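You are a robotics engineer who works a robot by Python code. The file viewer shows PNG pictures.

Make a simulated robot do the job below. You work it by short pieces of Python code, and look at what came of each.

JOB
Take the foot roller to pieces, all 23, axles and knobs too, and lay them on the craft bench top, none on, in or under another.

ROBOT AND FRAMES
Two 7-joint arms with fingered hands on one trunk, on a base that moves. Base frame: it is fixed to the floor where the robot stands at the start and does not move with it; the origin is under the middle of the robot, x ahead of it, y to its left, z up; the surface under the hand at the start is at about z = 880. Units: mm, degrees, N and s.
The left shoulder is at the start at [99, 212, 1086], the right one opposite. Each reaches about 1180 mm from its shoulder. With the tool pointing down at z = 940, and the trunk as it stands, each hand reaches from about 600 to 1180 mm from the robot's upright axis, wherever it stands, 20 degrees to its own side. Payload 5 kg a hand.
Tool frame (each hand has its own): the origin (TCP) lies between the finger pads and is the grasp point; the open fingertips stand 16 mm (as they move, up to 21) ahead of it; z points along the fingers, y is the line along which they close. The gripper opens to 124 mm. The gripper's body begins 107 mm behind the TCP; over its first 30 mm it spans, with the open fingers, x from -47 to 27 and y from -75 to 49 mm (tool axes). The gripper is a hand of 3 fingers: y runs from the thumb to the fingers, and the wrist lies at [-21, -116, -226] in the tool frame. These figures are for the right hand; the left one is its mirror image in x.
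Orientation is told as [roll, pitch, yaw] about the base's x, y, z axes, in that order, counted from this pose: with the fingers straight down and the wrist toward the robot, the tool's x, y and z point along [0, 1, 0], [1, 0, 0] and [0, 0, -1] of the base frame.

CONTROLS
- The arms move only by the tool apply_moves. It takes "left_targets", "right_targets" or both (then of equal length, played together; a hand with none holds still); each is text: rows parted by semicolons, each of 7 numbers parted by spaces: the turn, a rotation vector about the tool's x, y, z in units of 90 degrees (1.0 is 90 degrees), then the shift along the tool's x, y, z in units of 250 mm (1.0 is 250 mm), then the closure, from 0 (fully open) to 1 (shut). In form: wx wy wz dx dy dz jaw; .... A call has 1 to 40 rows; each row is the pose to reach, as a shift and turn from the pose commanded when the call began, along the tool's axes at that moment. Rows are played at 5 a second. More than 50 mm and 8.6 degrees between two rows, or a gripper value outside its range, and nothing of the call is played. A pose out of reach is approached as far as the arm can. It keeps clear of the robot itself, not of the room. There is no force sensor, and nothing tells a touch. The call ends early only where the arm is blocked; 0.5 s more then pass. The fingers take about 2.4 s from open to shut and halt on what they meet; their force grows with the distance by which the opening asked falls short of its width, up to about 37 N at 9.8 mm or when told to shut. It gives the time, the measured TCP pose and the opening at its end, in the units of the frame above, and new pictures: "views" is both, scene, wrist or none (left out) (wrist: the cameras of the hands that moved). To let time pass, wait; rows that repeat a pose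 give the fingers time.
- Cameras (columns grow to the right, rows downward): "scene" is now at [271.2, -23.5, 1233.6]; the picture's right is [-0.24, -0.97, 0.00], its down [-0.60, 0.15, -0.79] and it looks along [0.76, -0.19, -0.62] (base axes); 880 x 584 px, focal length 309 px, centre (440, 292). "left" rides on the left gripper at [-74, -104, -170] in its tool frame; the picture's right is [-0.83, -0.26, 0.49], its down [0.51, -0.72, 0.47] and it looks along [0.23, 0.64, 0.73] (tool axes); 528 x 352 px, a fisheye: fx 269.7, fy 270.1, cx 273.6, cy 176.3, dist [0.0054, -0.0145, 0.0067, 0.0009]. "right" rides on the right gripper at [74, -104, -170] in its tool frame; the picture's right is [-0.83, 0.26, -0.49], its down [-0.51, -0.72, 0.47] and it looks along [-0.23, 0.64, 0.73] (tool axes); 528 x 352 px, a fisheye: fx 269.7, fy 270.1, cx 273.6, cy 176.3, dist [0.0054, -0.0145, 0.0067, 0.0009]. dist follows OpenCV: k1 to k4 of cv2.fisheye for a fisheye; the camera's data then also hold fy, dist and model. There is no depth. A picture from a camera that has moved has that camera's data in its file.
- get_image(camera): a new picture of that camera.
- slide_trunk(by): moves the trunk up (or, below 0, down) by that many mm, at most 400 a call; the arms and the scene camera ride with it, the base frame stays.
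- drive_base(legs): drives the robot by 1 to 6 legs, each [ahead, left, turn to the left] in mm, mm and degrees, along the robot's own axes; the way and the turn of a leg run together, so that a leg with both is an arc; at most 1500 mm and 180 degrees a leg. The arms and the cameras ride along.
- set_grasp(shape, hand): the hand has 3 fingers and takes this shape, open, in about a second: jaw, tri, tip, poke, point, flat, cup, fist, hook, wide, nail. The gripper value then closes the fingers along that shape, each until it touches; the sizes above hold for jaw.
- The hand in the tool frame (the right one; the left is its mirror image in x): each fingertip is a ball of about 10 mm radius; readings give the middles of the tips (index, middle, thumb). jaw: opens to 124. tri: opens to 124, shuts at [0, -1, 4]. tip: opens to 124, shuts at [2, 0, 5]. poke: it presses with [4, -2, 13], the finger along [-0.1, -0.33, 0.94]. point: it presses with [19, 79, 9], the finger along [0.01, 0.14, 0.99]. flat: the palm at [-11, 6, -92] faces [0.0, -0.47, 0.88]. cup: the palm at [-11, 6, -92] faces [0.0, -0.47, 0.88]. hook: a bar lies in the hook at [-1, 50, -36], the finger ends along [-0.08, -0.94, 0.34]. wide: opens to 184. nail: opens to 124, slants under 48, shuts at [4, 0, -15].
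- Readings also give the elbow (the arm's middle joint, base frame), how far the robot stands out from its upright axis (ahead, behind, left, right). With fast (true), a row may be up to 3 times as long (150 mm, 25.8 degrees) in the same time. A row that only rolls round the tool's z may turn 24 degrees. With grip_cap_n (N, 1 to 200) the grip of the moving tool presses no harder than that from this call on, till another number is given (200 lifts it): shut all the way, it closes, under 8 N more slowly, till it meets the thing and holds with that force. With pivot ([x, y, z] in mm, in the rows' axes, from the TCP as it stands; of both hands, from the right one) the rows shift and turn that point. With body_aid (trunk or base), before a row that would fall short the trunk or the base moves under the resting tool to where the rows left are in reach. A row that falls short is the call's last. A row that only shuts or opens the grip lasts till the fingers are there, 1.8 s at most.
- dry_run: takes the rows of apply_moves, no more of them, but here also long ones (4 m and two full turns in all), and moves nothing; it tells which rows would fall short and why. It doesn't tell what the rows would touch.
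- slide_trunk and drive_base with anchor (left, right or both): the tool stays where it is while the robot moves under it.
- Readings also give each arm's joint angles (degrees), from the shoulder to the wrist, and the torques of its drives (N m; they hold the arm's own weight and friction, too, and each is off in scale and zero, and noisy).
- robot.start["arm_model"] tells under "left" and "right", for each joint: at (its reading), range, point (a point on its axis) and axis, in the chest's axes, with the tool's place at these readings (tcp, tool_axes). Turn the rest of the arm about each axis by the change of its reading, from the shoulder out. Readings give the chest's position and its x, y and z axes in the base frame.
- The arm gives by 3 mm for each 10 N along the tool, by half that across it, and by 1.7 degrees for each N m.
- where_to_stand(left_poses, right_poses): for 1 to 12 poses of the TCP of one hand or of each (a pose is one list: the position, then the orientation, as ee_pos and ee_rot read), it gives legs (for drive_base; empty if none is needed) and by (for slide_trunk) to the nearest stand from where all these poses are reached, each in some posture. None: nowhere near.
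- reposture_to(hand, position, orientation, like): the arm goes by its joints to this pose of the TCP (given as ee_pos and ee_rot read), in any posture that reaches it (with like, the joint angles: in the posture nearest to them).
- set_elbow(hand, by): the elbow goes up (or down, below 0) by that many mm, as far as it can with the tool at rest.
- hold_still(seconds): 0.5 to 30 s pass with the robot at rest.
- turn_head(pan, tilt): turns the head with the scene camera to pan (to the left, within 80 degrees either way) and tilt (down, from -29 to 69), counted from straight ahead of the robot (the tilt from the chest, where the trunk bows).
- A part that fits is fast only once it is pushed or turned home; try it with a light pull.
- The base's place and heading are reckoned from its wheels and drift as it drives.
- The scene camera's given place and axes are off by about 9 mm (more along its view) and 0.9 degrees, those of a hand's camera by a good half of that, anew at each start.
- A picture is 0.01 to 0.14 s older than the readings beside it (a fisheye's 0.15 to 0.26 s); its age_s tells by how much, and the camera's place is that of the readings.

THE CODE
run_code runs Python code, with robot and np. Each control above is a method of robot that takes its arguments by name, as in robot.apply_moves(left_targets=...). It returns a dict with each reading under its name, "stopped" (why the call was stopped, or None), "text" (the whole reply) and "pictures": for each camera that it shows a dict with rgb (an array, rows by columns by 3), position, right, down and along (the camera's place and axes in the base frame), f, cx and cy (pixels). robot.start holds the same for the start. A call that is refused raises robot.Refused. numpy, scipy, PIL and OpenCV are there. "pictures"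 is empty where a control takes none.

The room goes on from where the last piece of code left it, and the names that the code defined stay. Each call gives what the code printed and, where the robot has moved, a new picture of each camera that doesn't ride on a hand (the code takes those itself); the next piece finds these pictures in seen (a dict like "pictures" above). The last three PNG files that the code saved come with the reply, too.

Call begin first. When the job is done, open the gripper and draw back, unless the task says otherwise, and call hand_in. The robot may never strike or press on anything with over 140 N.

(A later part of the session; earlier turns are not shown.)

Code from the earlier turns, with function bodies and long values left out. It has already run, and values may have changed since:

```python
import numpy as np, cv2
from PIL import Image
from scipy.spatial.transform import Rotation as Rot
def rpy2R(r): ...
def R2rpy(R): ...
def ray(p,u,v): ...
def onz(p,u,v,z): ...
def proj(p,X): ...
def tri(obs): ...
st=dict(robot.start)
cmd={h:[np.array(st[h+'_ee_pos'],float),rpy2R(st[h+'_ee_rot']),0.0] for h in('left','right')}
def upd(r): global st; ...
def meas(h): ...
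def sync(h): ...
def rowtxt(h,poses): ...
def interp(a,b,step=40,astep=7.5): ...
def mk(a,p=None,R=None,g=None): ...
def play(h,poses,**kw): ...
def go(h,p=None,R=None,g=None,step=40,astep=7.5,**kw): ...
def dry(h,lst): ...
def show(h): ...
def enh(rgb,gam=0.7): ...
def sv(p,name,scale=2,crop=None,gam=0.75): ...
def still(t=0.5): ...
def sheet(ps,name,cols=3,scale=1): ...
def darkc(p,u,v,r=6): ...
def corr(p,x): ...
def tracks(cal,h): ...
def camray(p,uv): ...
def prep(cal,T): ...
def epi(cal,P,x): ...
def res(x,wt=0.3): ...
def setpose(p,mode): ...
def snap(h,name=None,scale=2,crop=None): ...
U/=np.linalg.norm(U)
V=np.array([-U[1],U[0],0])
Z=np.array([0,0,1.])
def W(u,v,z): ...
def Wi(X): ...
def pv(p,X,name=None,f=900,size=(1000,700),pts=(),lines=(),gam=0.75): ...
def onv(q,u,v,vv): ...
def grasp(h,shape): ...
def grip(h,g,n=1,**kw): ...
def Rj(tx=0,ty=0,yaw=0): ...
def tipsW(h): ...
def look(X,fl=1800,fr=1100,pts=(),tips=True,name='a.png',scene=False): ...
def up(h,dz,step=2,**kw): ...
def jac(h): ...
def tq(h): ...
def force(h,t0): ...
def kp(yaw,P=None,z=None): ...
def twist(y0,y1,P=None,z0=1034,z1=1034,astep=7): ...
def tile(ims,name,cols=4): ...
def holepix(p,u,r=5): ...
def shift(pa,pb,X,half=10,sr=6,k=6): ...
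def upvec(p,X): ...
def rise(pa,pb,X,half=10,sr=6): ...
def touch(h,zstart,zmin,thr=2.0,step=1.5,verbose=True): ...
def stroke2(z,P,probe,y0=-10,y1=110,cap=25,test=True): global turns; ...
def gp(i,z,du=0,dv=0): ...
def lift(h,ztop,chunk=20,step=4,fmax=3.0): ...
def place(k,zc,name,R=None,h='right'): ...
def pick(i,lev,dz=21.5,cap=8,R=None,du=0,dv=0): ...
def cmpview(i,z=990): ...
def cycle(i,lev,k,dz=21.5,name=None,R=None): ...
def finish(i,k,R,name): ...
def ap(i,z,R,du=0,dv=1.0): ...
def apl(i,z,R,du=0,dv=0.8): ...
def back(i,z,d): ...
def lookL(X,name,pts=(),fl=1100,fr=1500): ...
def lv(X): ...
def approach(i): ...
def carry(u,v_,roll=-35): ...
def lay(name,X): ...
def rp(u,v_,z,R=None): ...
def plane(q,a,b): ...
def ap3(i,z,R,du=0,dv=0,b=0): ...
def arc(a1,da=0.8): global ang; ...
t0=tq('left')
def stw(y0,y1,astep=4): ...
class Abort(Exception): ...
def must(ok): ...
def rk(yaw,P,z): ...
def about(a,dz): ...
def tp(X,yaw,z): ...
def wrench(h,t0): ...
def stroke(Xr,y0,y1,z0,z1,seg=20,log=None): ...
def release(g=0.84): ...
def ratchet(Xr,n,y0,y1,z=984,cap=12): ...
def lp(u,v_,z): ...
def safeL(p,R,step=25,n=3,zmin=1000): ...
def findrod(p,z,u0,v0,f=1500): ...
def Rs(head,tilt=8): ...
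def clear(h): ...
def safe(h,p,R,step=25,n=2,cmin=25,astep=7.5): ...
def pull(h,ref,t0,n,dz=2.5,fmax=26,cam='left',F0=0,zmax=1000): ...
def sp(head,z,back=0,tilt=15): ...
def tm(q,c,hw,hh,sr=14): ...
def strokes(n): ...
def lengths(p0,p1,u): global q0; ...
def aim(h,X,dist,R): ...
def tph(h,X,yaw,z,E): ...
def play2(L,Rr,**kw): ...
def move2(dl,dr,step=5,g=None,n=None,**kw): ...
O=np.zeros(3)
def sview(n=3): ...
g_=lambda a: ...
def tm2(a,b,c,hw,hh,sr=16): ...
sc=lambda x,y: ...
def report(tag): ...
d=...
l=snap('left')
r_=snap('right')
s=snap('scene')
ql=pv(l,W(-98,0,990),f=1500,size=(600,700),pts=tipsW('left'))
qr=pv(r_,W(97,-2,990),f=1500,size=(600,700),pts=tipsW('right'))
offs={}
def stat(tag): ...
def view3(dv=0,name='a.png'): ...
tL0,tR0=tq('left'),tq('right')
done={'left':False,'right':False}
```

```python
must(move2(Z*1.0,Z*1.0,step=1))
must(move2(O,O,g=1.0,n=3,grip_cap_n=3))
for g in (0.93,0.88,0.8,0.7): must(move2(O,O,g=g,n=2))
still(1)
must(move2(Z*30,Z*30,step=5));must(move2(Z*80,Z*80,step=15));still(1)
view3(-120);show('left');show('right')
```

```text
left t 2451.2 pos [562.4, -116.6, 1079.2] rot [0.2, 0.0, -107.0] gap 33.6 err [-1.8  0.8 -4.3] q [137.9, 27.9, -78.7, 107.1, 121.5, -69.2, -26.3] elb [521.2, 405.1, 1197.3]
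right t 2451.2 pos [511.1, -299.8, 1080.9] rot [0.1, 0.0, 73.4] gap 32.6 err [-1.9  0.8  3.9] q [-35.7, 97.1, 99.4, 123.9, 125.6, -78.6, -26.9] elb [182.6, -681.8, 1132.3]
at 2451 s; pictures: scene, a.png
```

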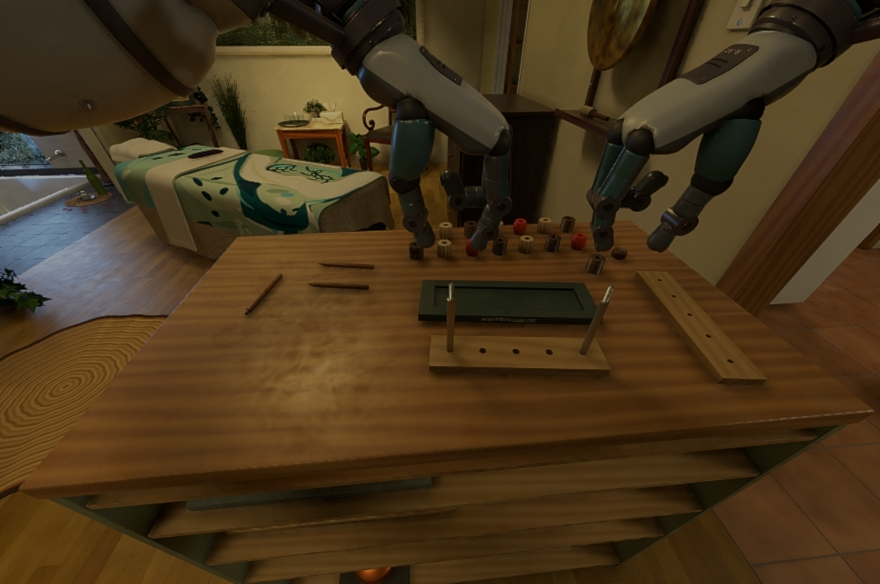

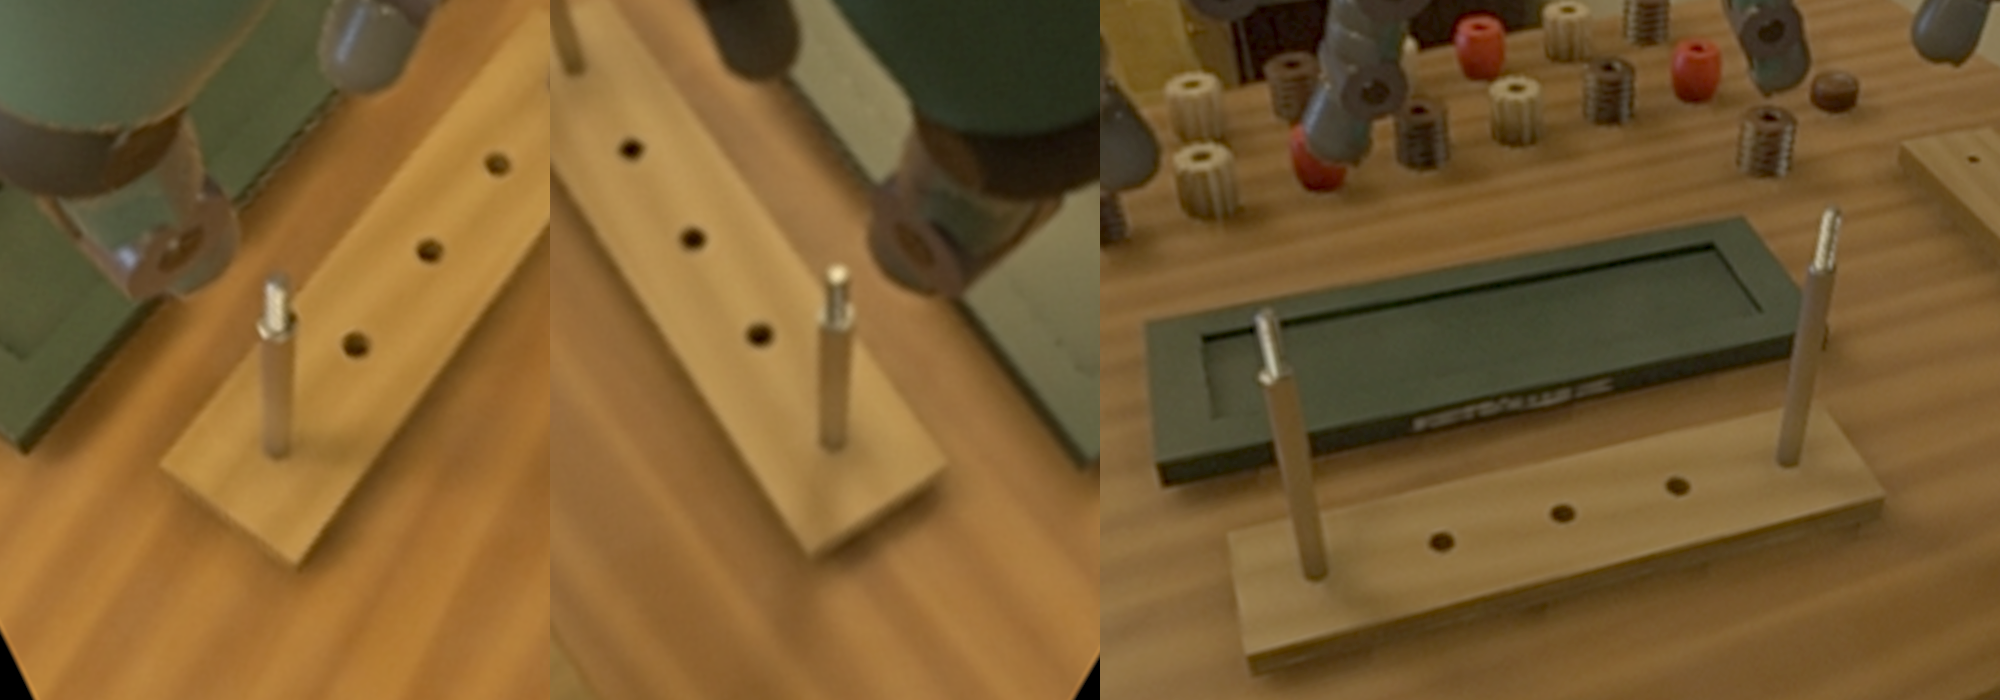

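```python
sync('left');sync('right')
safe('left',W(-330,-20,1110),Rj(0,-20,-75),step=25)
safe('right',W(0,-110,1085),Rj(0,0,0),step=25)
grasp('right','tri');grip('right',0.33,2,grip_cap_n=15)
# camera straight above the middle hole
safe('right',W(74,-16,1050),Rj(0,0,0),step=25);still(0.7)
a=snap('right');print(Wi(np.array(a['position'])))
Image.fromarray(pv(a,W(0,-120,890),f=2600,size=(1700,600),gam=0.55)['im']).save('a.png')
```

```text
left clear 175 elbow [446.0, 541.6, 1123.6] q [126.8, 46.7, -69.5, 93.1, 131.1, -69.4, -44.4] err [0.8 1.7 3.3]
right clear 242 elbow [318.4, -619.6, 1212.6] q [-29.5, 117.0, 98.2, 139.2, 82.9, -102.1, 89.2] err [-2.2  0.1 -0.7]
right clear 212 elbow [258.7, -657.2, 1164.8] q [-33.1, 107.0, 92.8, 131.5, 74.7, -93.0, 72.8] err [-2.6 -0.2 -1.2]
[   4.8 -126.6 1224.9]
at 2468 s; pictures: scene, a.png
```

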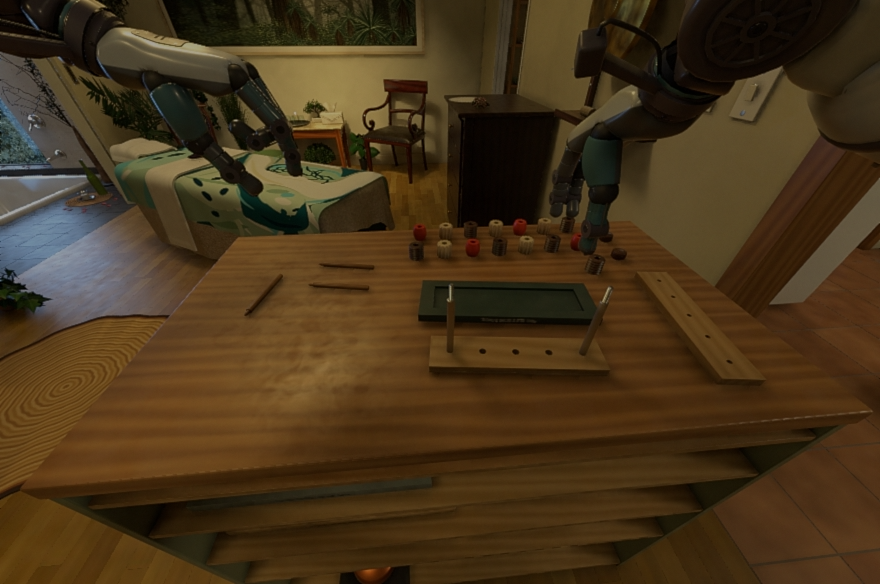

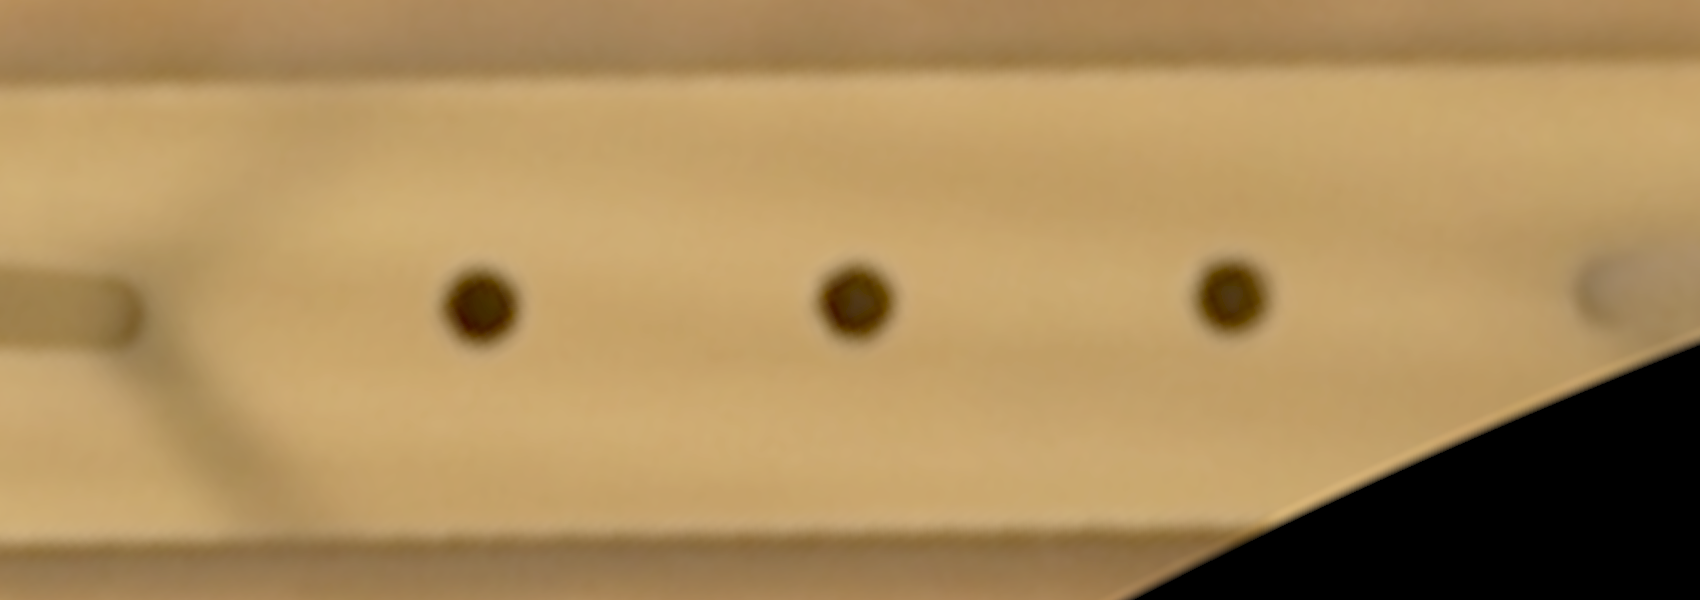

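```python
sync('right')
P=W(0.8,-120.3,0)
def at(z): 
    Q=P.copy();Q[2]=z;return Q+0.5*V
safe('right',at(1050),Rj(),step=25)
safe('right',at(925),Rj(),step=15);still()
d=at(925)-meas('right')[0];print(d);P=P+d*np.array([1,1,0]);dzE=d[2]
must(go('right',at(905+dzE),step=4));still();t0=tq('right')
for z in (902,900,898.5):
    must(go('right',at(z+dzE),step=1.5));still();F=force('right',t0);print(z,st['right_ee_pos'],F)
    if F[2]<-2: break
a=snap('right');s=snap('scene')
Image.fromarray(np.hstack([pv(a,W(0,-120,895),f=1200,size=(900,700),pts=tipsW('right'))['im'],pv(s,W(0,-130,895),f=2400,size=(1000,700),gam=0.6)['im']])).save('a.png');show('right')
```

```text
right clear 228 elbow [323.1, -620.7, 1198.3] q [-32.3, 116.2, 95.9, 142.6, 79.3, -100.6, 91.9] err [ 1.7 -1.1 -1.4]
!!STOP None | time: 2472.0
left_ee_pos: [726.8, 80.1, 1113.0]
left_ee_rot: [0.1, -19.8, -91.5]
left_finger_gap: 33.4
left_shape: tip
left_fingertips: [[-1.1, 28.4, 6.4], [12.1, -4.1, -57.1], [-1.2, -29.1, 3.6]]
left_joint angles: [126.6, 46.8, -69.9, 93.2, 131.2, -69.0, -44.7]
left_joint torques: [40.83, 0.66, 22.83, 1.89, 1.84, 1.84, 0.35]
left_elbow: [445.1, 540.6, 1127.0]
right_ee_pos: [537.2, -210.5, 1023.5]
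right_ee_rot: [0.1, 0.0, -16.7]
right_finger_gap: 84.9
right_shape: tri
right_fingertips: [[12.2, 51.6, 4.4], [-11.6, 50.3, 4.5], [-0.6, -52.6, 4.2]]
right_joint angles: [-35.6, 115.7, 94.8, 144.0, 
Traceback (most recent call last):
  File "code154", line 6, in <module>
    safe('right',at(925),Rj(),step=15);still()
    ~~~~^^^^^^^^^^^^^^^^^^^^^^^^^^^^^^
  File "code129", line 11, in safe
    must(play(h,ps[i:i+n]))
    ~~~~^^^^^^^^^^^^^^^^^^^
  File "code92", line 3, in must
    if not ok: raise Abort('stopped')
               ^^^^^^^^^^^^^^^^^^^^^^
Abort: stopped
at 2472 s; pictures: scene
```

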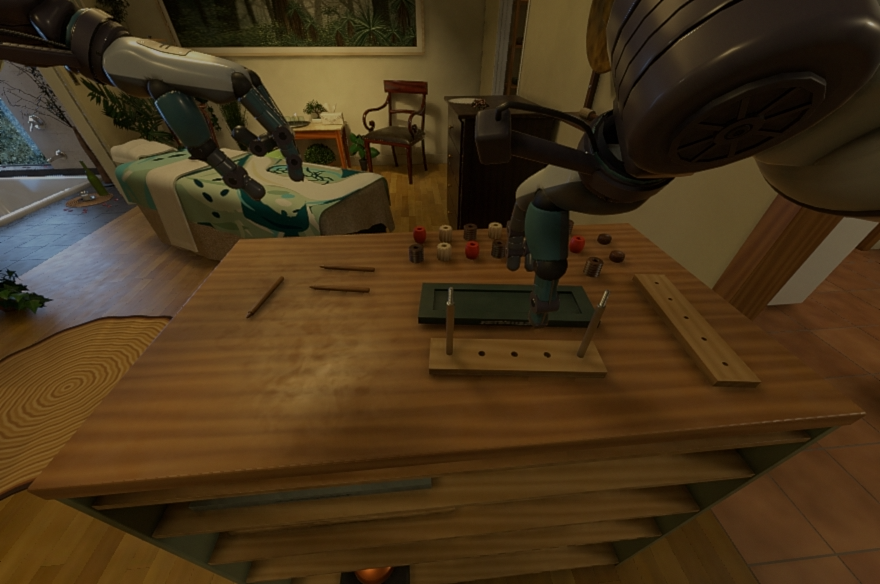

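```python
safe('right',W(40,-60,1090),Rj(0,0,15),step=20)
safe('right',W(260,0,1110),Rj(0,-20,70),step=25)
grasp('left','tri');grip('left',0.33,2,grip_cap_n=15);sync('left')
P=W(0.8,-120.3,0)
print(dry('left',[(at(1090),Rj()),(at(925),Rj()),(at(897),Rj())]))
```

```text
right clear 227 elbow [267.0, -653.3, 1181.2] q [-34.0, 108.5, 99.2, 133.5, 81.7, -90.2, 63.2] err [ 0.8  0.7 -0.6]
right clear 237 elbow [77.4, -688.2, 1101.0] q [-30.3, 83.4, 90.0, 105.9, 131.3, -70.3, -41.3] err [-1.   0.4  0.5]
every row is in reach
left fingertips at the last pose, as now bent (base frame): [[580.0, -236.0, 892.0], [587.0, -212.0, 892.0], [484.0, -195.0, 893.0]]
at 2483 s; pictures: scene
```

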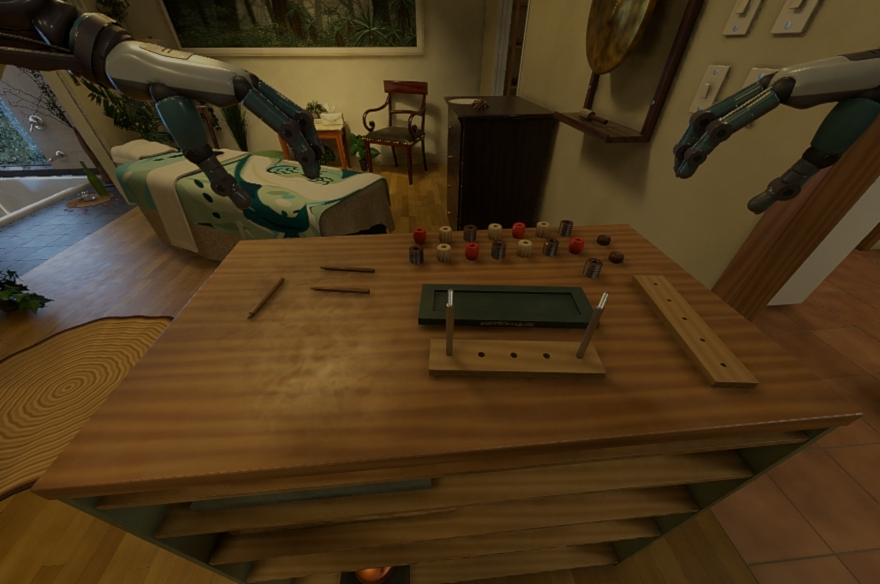

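```python
safe('left',at(1090),Rj(),step=25)
safe('left',at(930),Rj(),step=15);still()
d=at(930)-meas('left')[0];print(d);P=P+d*np.array([1,1,0]);dzE=d[2]
must(go('left',at(906+dzE),step=4));still();t0=tq('left')
for z in (902,900,898.5):
    must(go('left',at(z+dzE),step=1.5));still();F=force('left',t0);print(z,st['left_ee_pos'],F)
    if F[2]<-2: break
def v2():
    a=snap('left');s=snap('scene')
    return np.hstack([pv(a,W(0,-120,895),f=1200,size=(900,500),pts=tipsW('left'))['im'],pv(s,W(0,-130,895),f=2000,size=(1000,500),gam=0.6)['im']])
Image.fromarray(v2()).save('a.png');show('left')
```

```text
left clear 345 elbow [516.1, 278.6, 1326.5] q [152.2, 11.6, -85.8, 117.0, 80.7, -86.4, 91.1] err [ 1.5 -1.2  1.1]
left clear 204 elbow [551.1, 257.4, 1246.4] q [142.5, 9.6, -97.4, 123.2, 65.1, -82.3, 101.0] err [-0.4 -2.3 -1.1]
[0.5 2.3 1.2]
902 [535.6, -208.2, 904.0] [-0.4 -0.   0.5]
900 [535.6, -208.4, 900.7] [-0.4 -0.1  0.3]
898.5 [534.8, -207.0, 900.2] [-0.1  0.2 -0.1]
left t 2502.0 pos [534.8, -207.0, 900.2] rot [0.2, 0.1, -16.6] gap 82.5 err [-0.8 -0.1  0.5] q [140.1, 9.5, -99.5, 123.6, 61.6, -82.0, 102.2] elb [558.9, 257.7, 1224.9]
at 2502 s; pictures: scene, a.png
```

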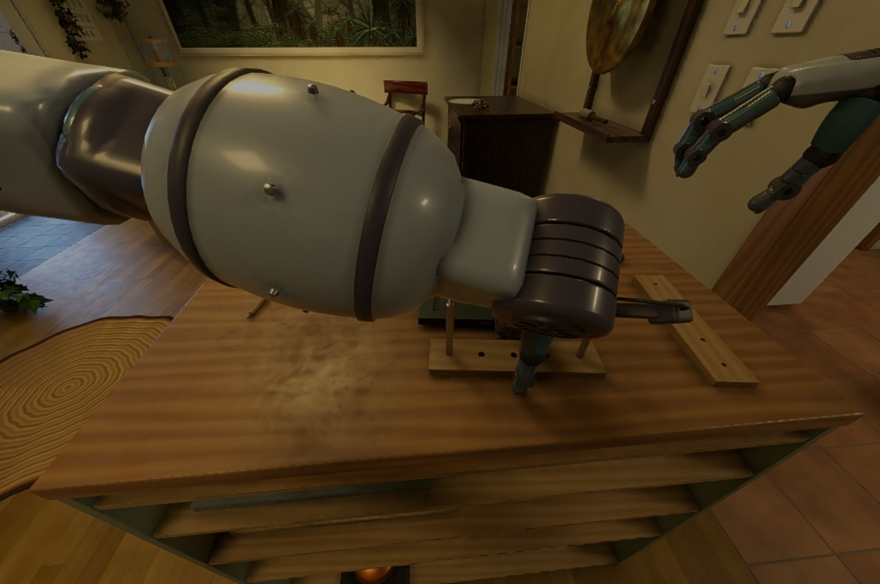

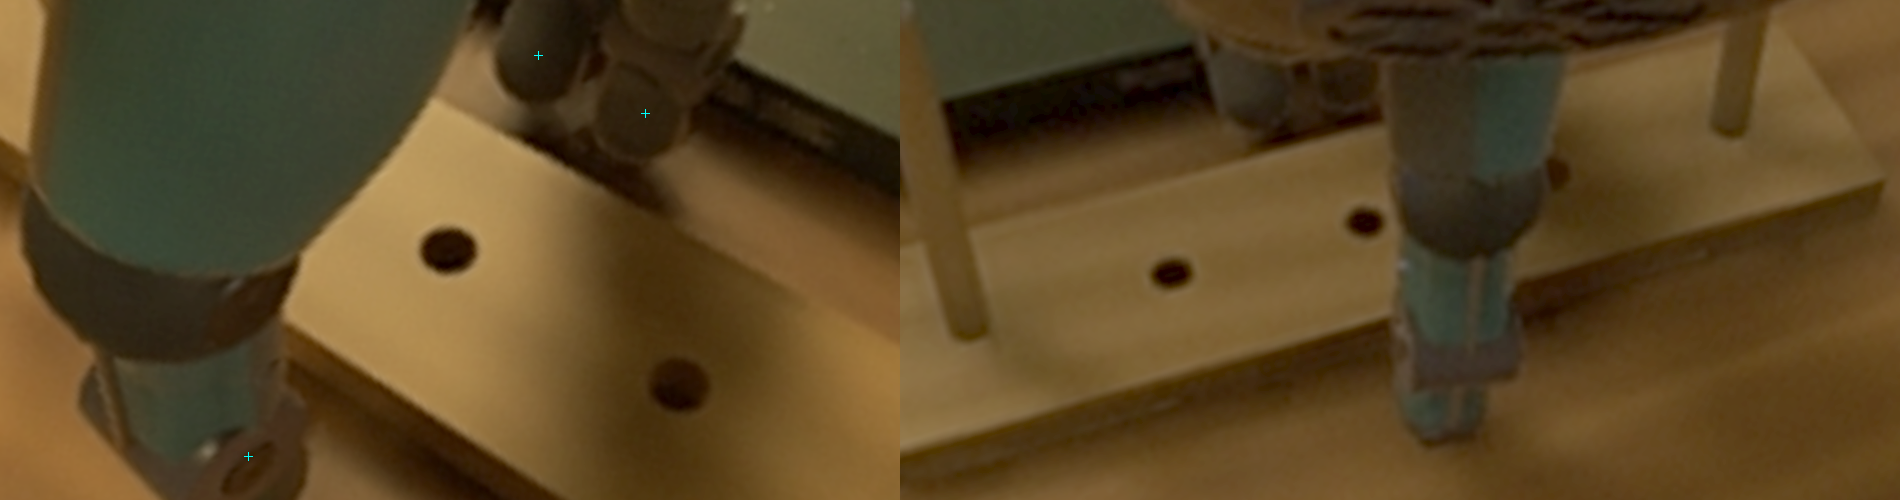

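```python
for k in range(3):
    must(up('left',-1.2,1.2));still();F=force('left',t0);print(st['left_ee_pos'],F)
    if F[2]<-1.5: must(up('left',1.0,1));break
must(grip('left',1.0,4,grip_cap_n=14));still();print(st['left_finger_gap'],st['left_fingertips'])
va=v2();t0=tq('left')
for k in range(3):
    must(up('left',2.5,1.25));still();print(st['left_ee_pos'],force('left',t0),st['left_finger_gap'])
Image.fromarray(np.vstack([va,v2()])).save('a.png')
```

```text
[534.6, -207.1, 898.7] [-0.1 -0.4 -0.2]
[535.5, -208.2, 898.0] [-0.3  0.1 -0. ]
[534.7, -207.3, 896.1] [-0.5 -0.1 -1.8]
52.0 [[-11.7, 36.1, 4.9], [12.4, 36.2, 4.8], [-0.1, -37.2, 3.6]]
[534.8, -207.4, 899.2] [ 1.4 -1.6  3. ] 51.7
[534.2, -208.2, 901.4] [ 1.5 -1.3  3.2] 51.9
[534.4, -208.9, 904.4] [ 1.5 -1.1  3. ] 51.9
at 2512 s; pictures: scene, a.png
```

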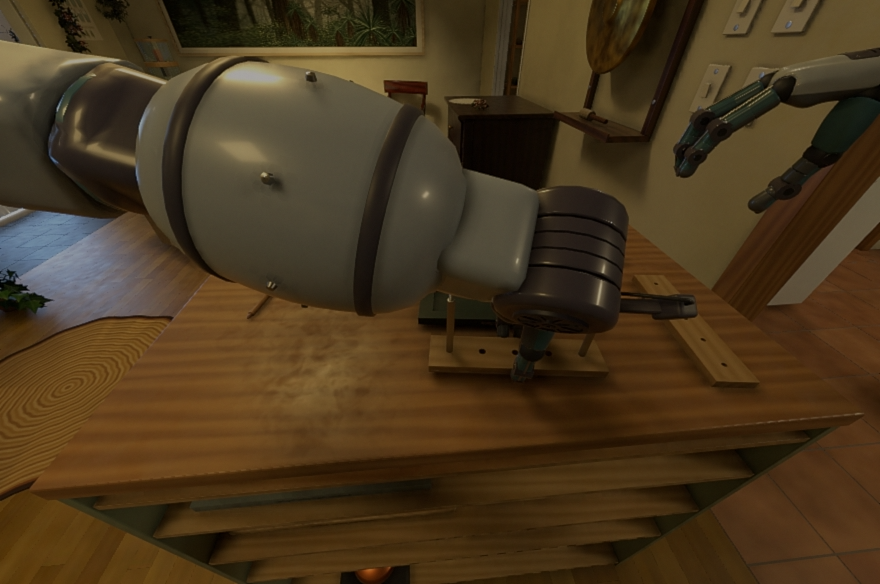

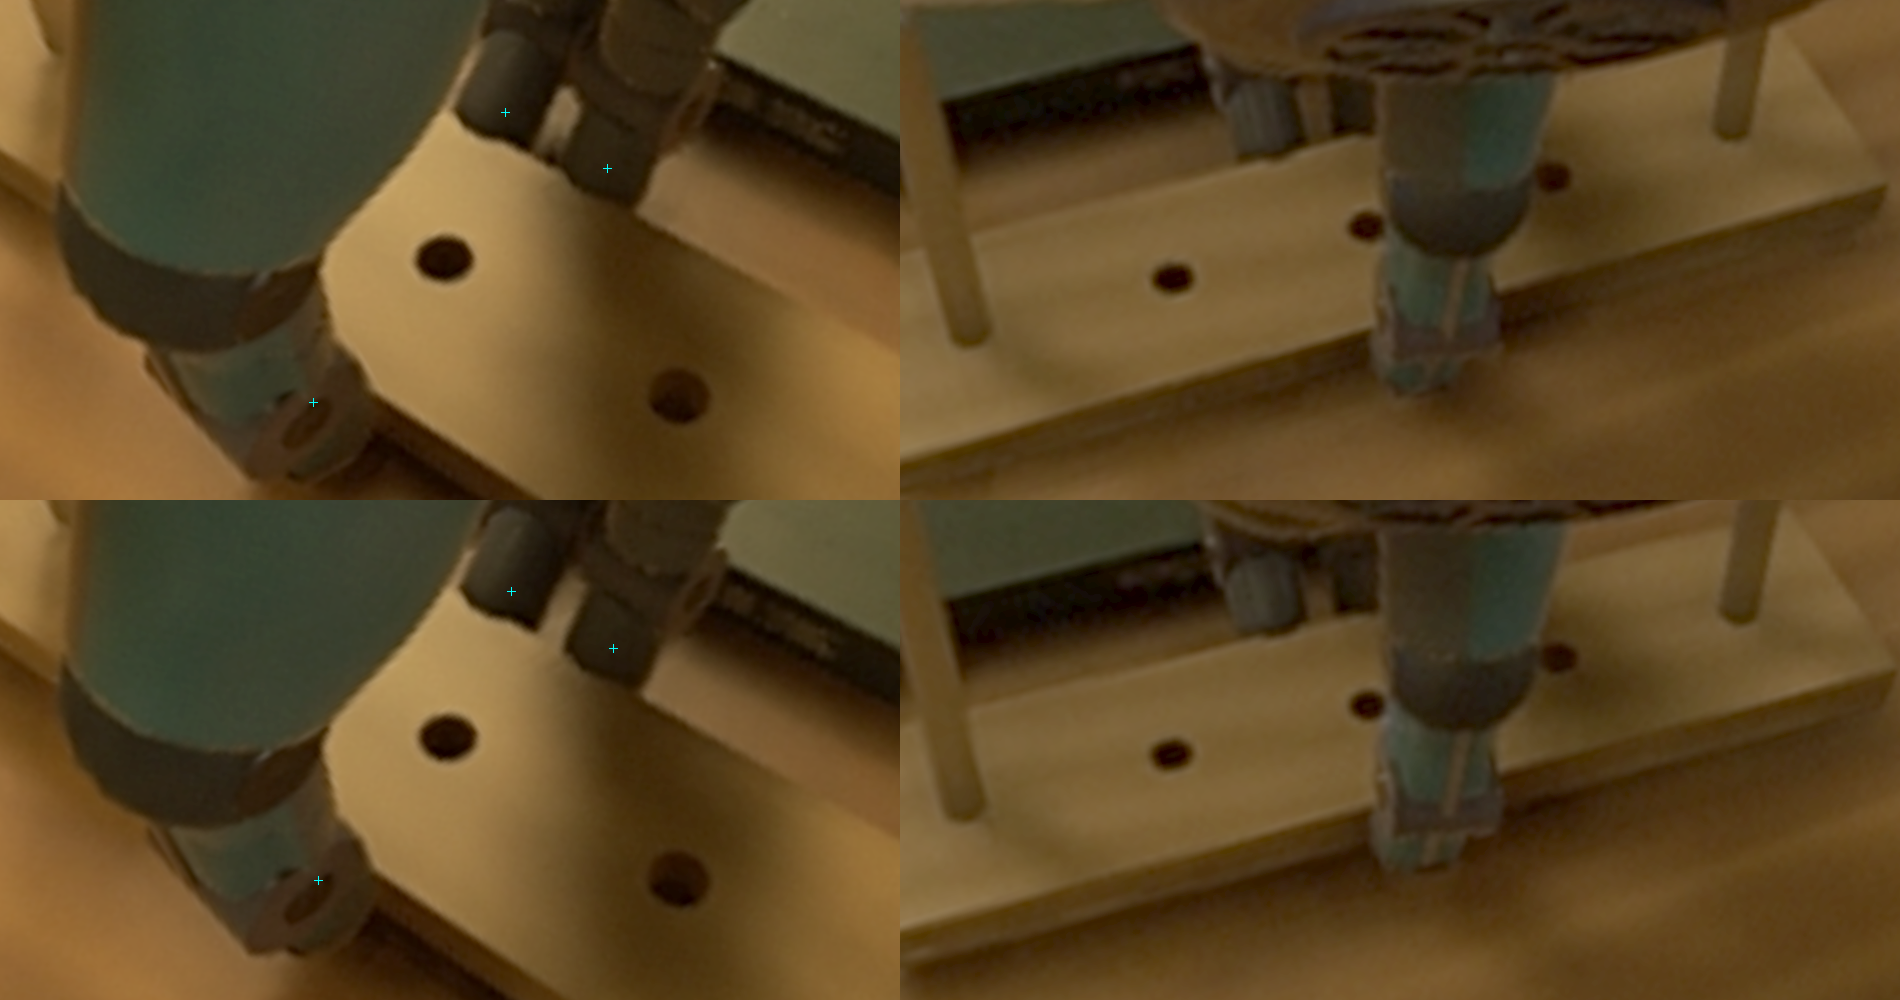

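```python
must(up('left',-5,1.25));still()
for k in range(4):
    must(up('left',-1.0,1));still();F=force('left',t0);print(st['left_ee_pos'],F)
    if F[2]<-0.3: break
grip('left',1.0,2,grip_cap_n=3);grip('left',0.5,2);grip('left',0.4,2);grip('left',0.33,2);still(0.5)
must(up('left',30,6))
safe('left',at(1100),Rj(),step=20)
safe('left',W(-330,-20,1130),Rj(0,-20,-60),step=25);still(1)
s=snap('scene');Image.fromarray(pv(s,W(0,30,880),f=1150,size=(1900,900),gam=0.6)['im']).save('a.png')
```

```text
[537.0, -209.7, 897.2] [ 1.1 -1.2  3.7]
[536.2, -209.4, 897.0] [ 1.2 -1.2  3.9]
[536.2, -208.2, 898.3] [ 1.  -1.   0.5]
[536.2, -208.2, 898.2] [ 0.8 -0.5 -1.6]
left clear 353 elbow [514.3, 279.1, 1327.1] q [152.9, 12.1, -84.6, 116.5, 82.2, -87.1, 90.0] err [-1.7 -1.8  0.2]
left clear 181 elbow [425.2, 559.6, 1117.8] q [125.1, 50.0, -65.7, 101.1, 118.5, -61.3, -26.1] err [-2.1 -2.   0.1]
at 2536 s; pictures: scene, a.png
```

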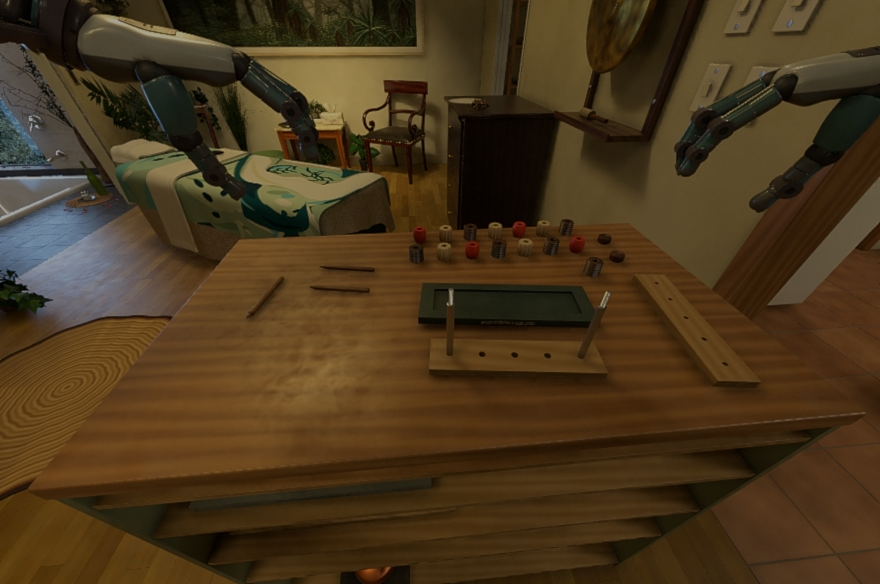

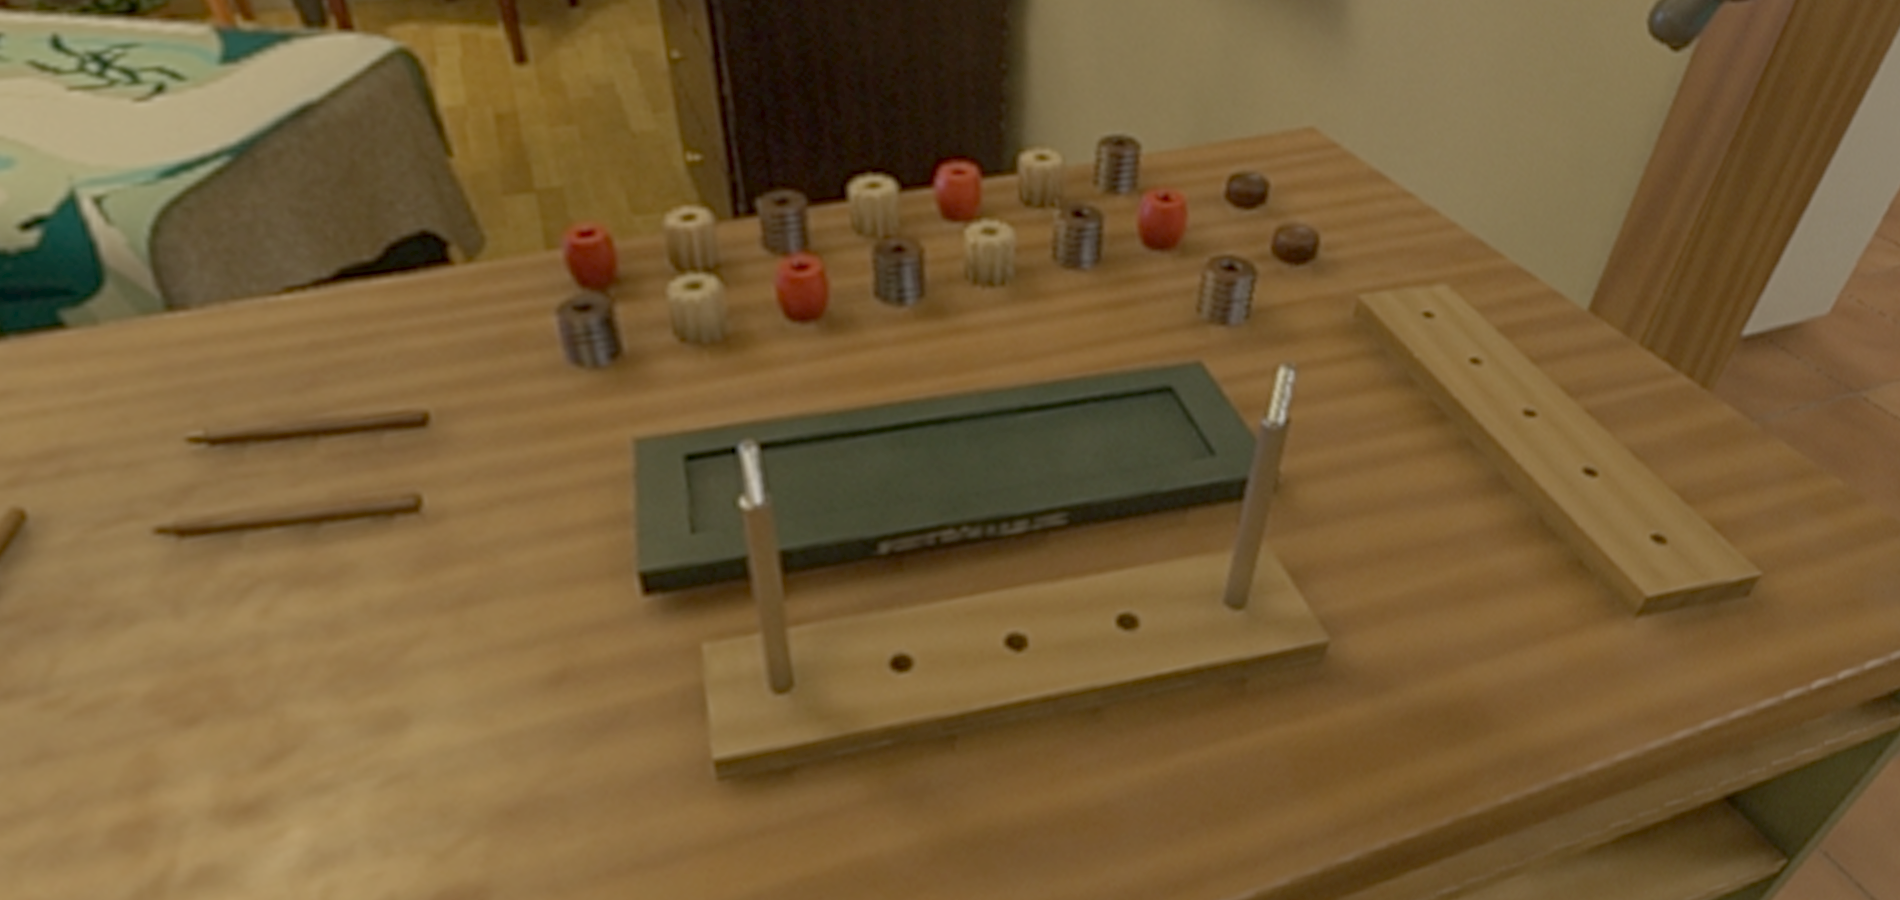

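```python
rng=np.random.default_rng(0)
foot=W(97.4,-120.5,895)
SP=np.array([[0,10,-40,48],[0,15,-75,48],[0,-30,-75,45],[-5,-30,-110,48],[-10,-60,-145,45],[-15,-90,-185,48],[-21,-116,-226,68],[78,-113,-181,28],[45,-95,-165,22],[60,-125,-205,25]],float)
cR=np.array([-0.83,0.26,-0.49]);cD=np.array([-0.51,-0.72,0.47]);cA=np.array([-0.23,0.64,0.73]);cP=np.array([74,-104,-170.])
def clearance(p,R):
    C_=p+SP[:,:3]@R.T;best=1e9
    for c,r in zip(C_,SP[:,3]):
        u,v_,z=Wi(c);best=min(best,z-897-r)
        for ur in(-96,97.4):
            best=min(best,np.sqrt((u-ur)**2+(v_+120.5)**2+max(z-1017,0)**2)-r-5)
    return best
cands=[]
for _ in range(30000):
    yaw=rng.uniform(20,110);pit=rng.uniform(-85,-20);roll=rng.uniform(-80,80)
    R=Rj(0,pit,yaw);ax=R@np.array([0,0.457,0.89]);R=Rot.from_rotvec(ax*np.radians(roll)).as_matrix()@R
    px,py=rng.uniform(45,400),rng.uniform(60,310);x,y=(px-273.6)/270,(py-176.3)/270;th=np.hypot(x,y)
    if th>0.85: continue
    d=R@(np.cos(th)*cA+np.sin(th)*(x*cR+y*cD)/th);dist=rng.uniform(62,100)
    if d[2]>-0.55: continue
    p=foot-d*dist-R@cP;w=p+R@SP[6,:3]
    if w[2]<1010 or np.linalg.norm(w-np.array([99,-212,1094]))<390: continue
    c=clearance(p,R)
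    if c>15: cands.append((dist,c,yaw,pit,roll,px,py,np.degrees(np.arcsin(-d[2])),w[2],p,R))
cands.sort(key=lambda t:t[0]+0.15*abs(t[4]))
print(len(cands))
for c in cands[:12]: print(np.round(c[:9]),np.round(Wi(c[9])),dry('right',[(c[9]+Z*130,c[10]),(c[9],c[10])]).split('\n')[0][:110])
```

```text
16
[  70.   19.   29.  -46.  -29.   54.  238.   45. 1017.] [ 78.  48. 933.] every row is in reach
[  79.   15.   61.  -47.  -50.   62.   87.   36. 1035.] [ -4.  16. 951.] every row is in reach
[  82.   18.   41.  -48.  -39.   57.  166.   37. 1028.] [ 56.  35. 950.] every row is in reach
[  86.   15.   62.  -44.  -26.   52.  184.   39. 1019.] [ 12.  22. 927.] every row is in reach
[  85.   16.   34.  -46.  -40.   49.  181.   41. 1036.] [ 71.  38. 952.] every row is in reach
[  88.   19.   58.  -48.  -41.   61.  151.   35. 1031.] [ 17.  16. 954.] every row is in reach
[  95.   16.  104.  -41.  -29.   86.  215.   41. 1033.] [-48. -82. 928.] every row is in reach
[  95.   22.   80.  -48.  -29.   59.  176.   34. 1020.] [-17. -14. 946.] every row is in reach
[  94.   16.   93.  -37.  -46.   60.   95.   43. 1054.] [-59. -48. 930.] every row is in reach
[  94.   20.   66.  -43.  -52.   95.   87.   34. 1045.] [ -4.   5. 942.] every row is in reach
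[  95.   24.   96.  -42.  -49.   82.   86.   36. 1046.] [-55. -57. 941.] every row is in reach
[  98.   15.   55.  -42.  -28.  102.  225.   38. 1030.] [ 33.   7. 930.] every row is in reach
at 2536 s; pictures: scene
```

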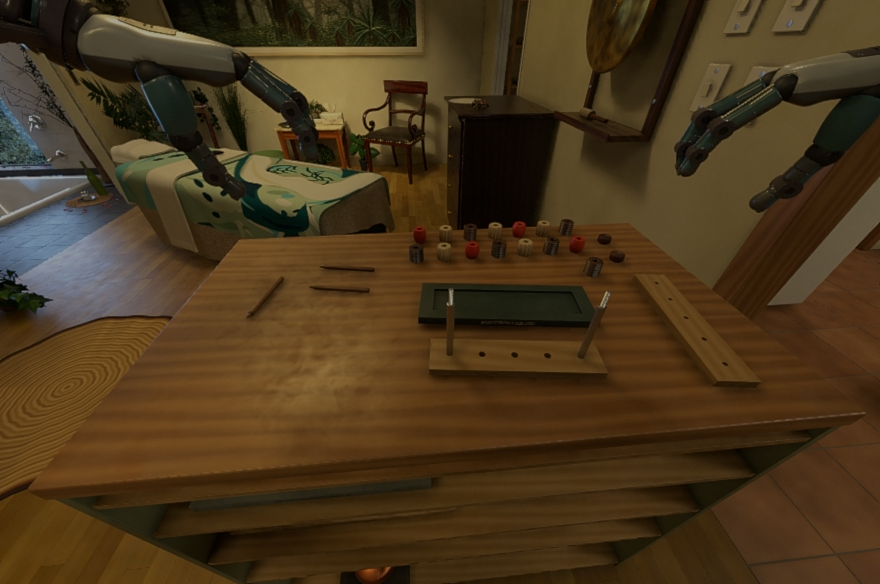

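```python
c=cands[0];pC,RC=c[9],c[10];ray_=foot-(pC+RC@cP);ray_/=np.linalg.norm(ray_)
for b in (200,150,100,50,25,10): print(b,round(clearance(pC-ray_*b,RC)),np.round(Wi(pC-ray_*b)))
grasp('right','fist');grip('right',1.0,3,grip_cap_n=10);sync('right')
safe('right',W(260,20,1130),RC,step=25)
print(round(clearance(*meas('right'))))
safe('right',pC-ray_*150+U*20+Z*30,RC,step=20)
safe('right',pC-ray_*70,RC,step=12);still(0.7)
a=snap('right');print(np.linalg.norm(np.array(a['position'])-foot),clearance(*meas('right')))
Image.fromarray(pv(a,foot,f=2000,size=(900,700),gam=0.8,pts=[foot+Z*15])['im']).save('a.png')
```

```text
200 65 [ 169.  -61. 1074.]
150 41 [ 147.  -34. 1038.]
100 28 [ 124.   -6. 1003.]
50 16 [101.  21. 968.]
25 20 [ 90.  34. 950.]
10 20 [ 83.  42. 940.]
right clear 212 elbow [-33.9, -673.0, 1056.6] q [-34.1, 68.7, 90.9, 129.2, 93.6, -29.0, -24.7] err [0.7 1.2 0.5]
192
right clear 173 elbow [-34.2, -668.5, 1040.4] q [-30.7, 67.9, 80.1, 143.7, 59.7, -27.8, 6.1] err [ 0.5 -1.2  1.1]
right clear 95 elbow [41.8, -682.9, 1049.3] q [-22.1, 77.0, 53.8, 141.6, 18.8, -26.0, 36.6] err [ 0.1  0.9 -0.1]
145.53889928682662 17.207477408060583
at 2551 s; pictures: scene, a.png
```

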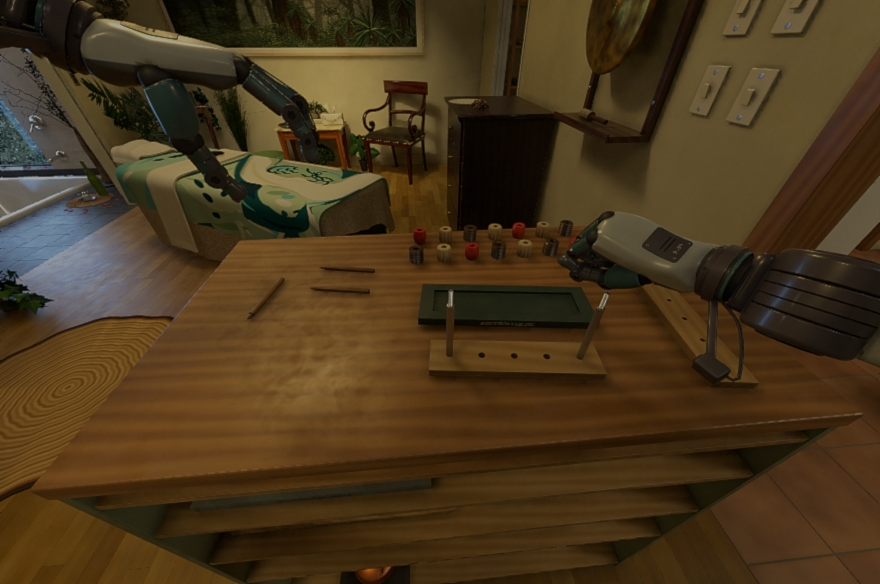

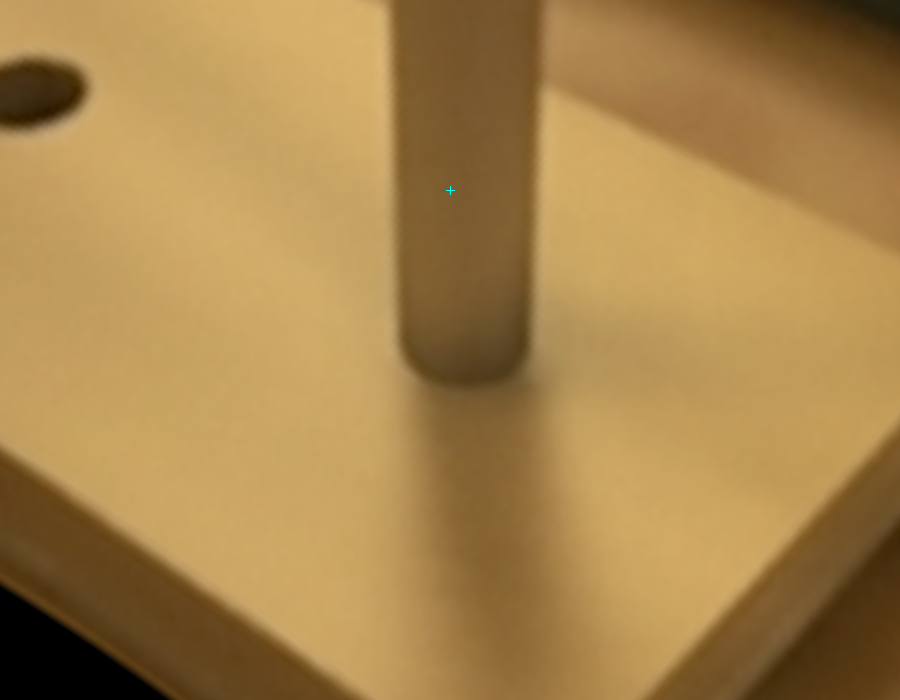

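```python
safe('right',pC-ray_*40,RC,step=6);print(clearance(*meas('right')))
safe('right',pC-ray_*10,RC,step=6);still(0.8)
As=[snap('right') for _ in range(4)];a=As[0];print(np.linalg.norm(np.array(a['position'])-foot),clearance(*meas('right')))
m=dict(a);m['rgb']=np.mean([x['rgb'].astype(float) for x in As],0).astype(np.uint8)
Image.fromarray(np.hstack([pv(m,foot,f=2600,size=(900,800),gam=0.8)['im'],pv(m,foot-U*48.3,f=3400,size=(900,800),gam=0.8)['im']])).save('a.png')
```

```text
right clear 76 elbow [70.9, -686.9, 1058.5] q [-17.5, 80.9, 45.1, 139.5, 8.3, -26.4, 46.1] err [ 1.9  1.2 -0.3]
17.25486737287875
right clear 64 elbow [103.0, -687.2, 1077.9] q [-13.9, 85.5, 37.0, 137.3, -3.7, -27.3, 58.2] err [0.2 1.9 0.1]
85.5311353237354 17.85742701503628
at 2556 s; pictures: scene, a.png
```

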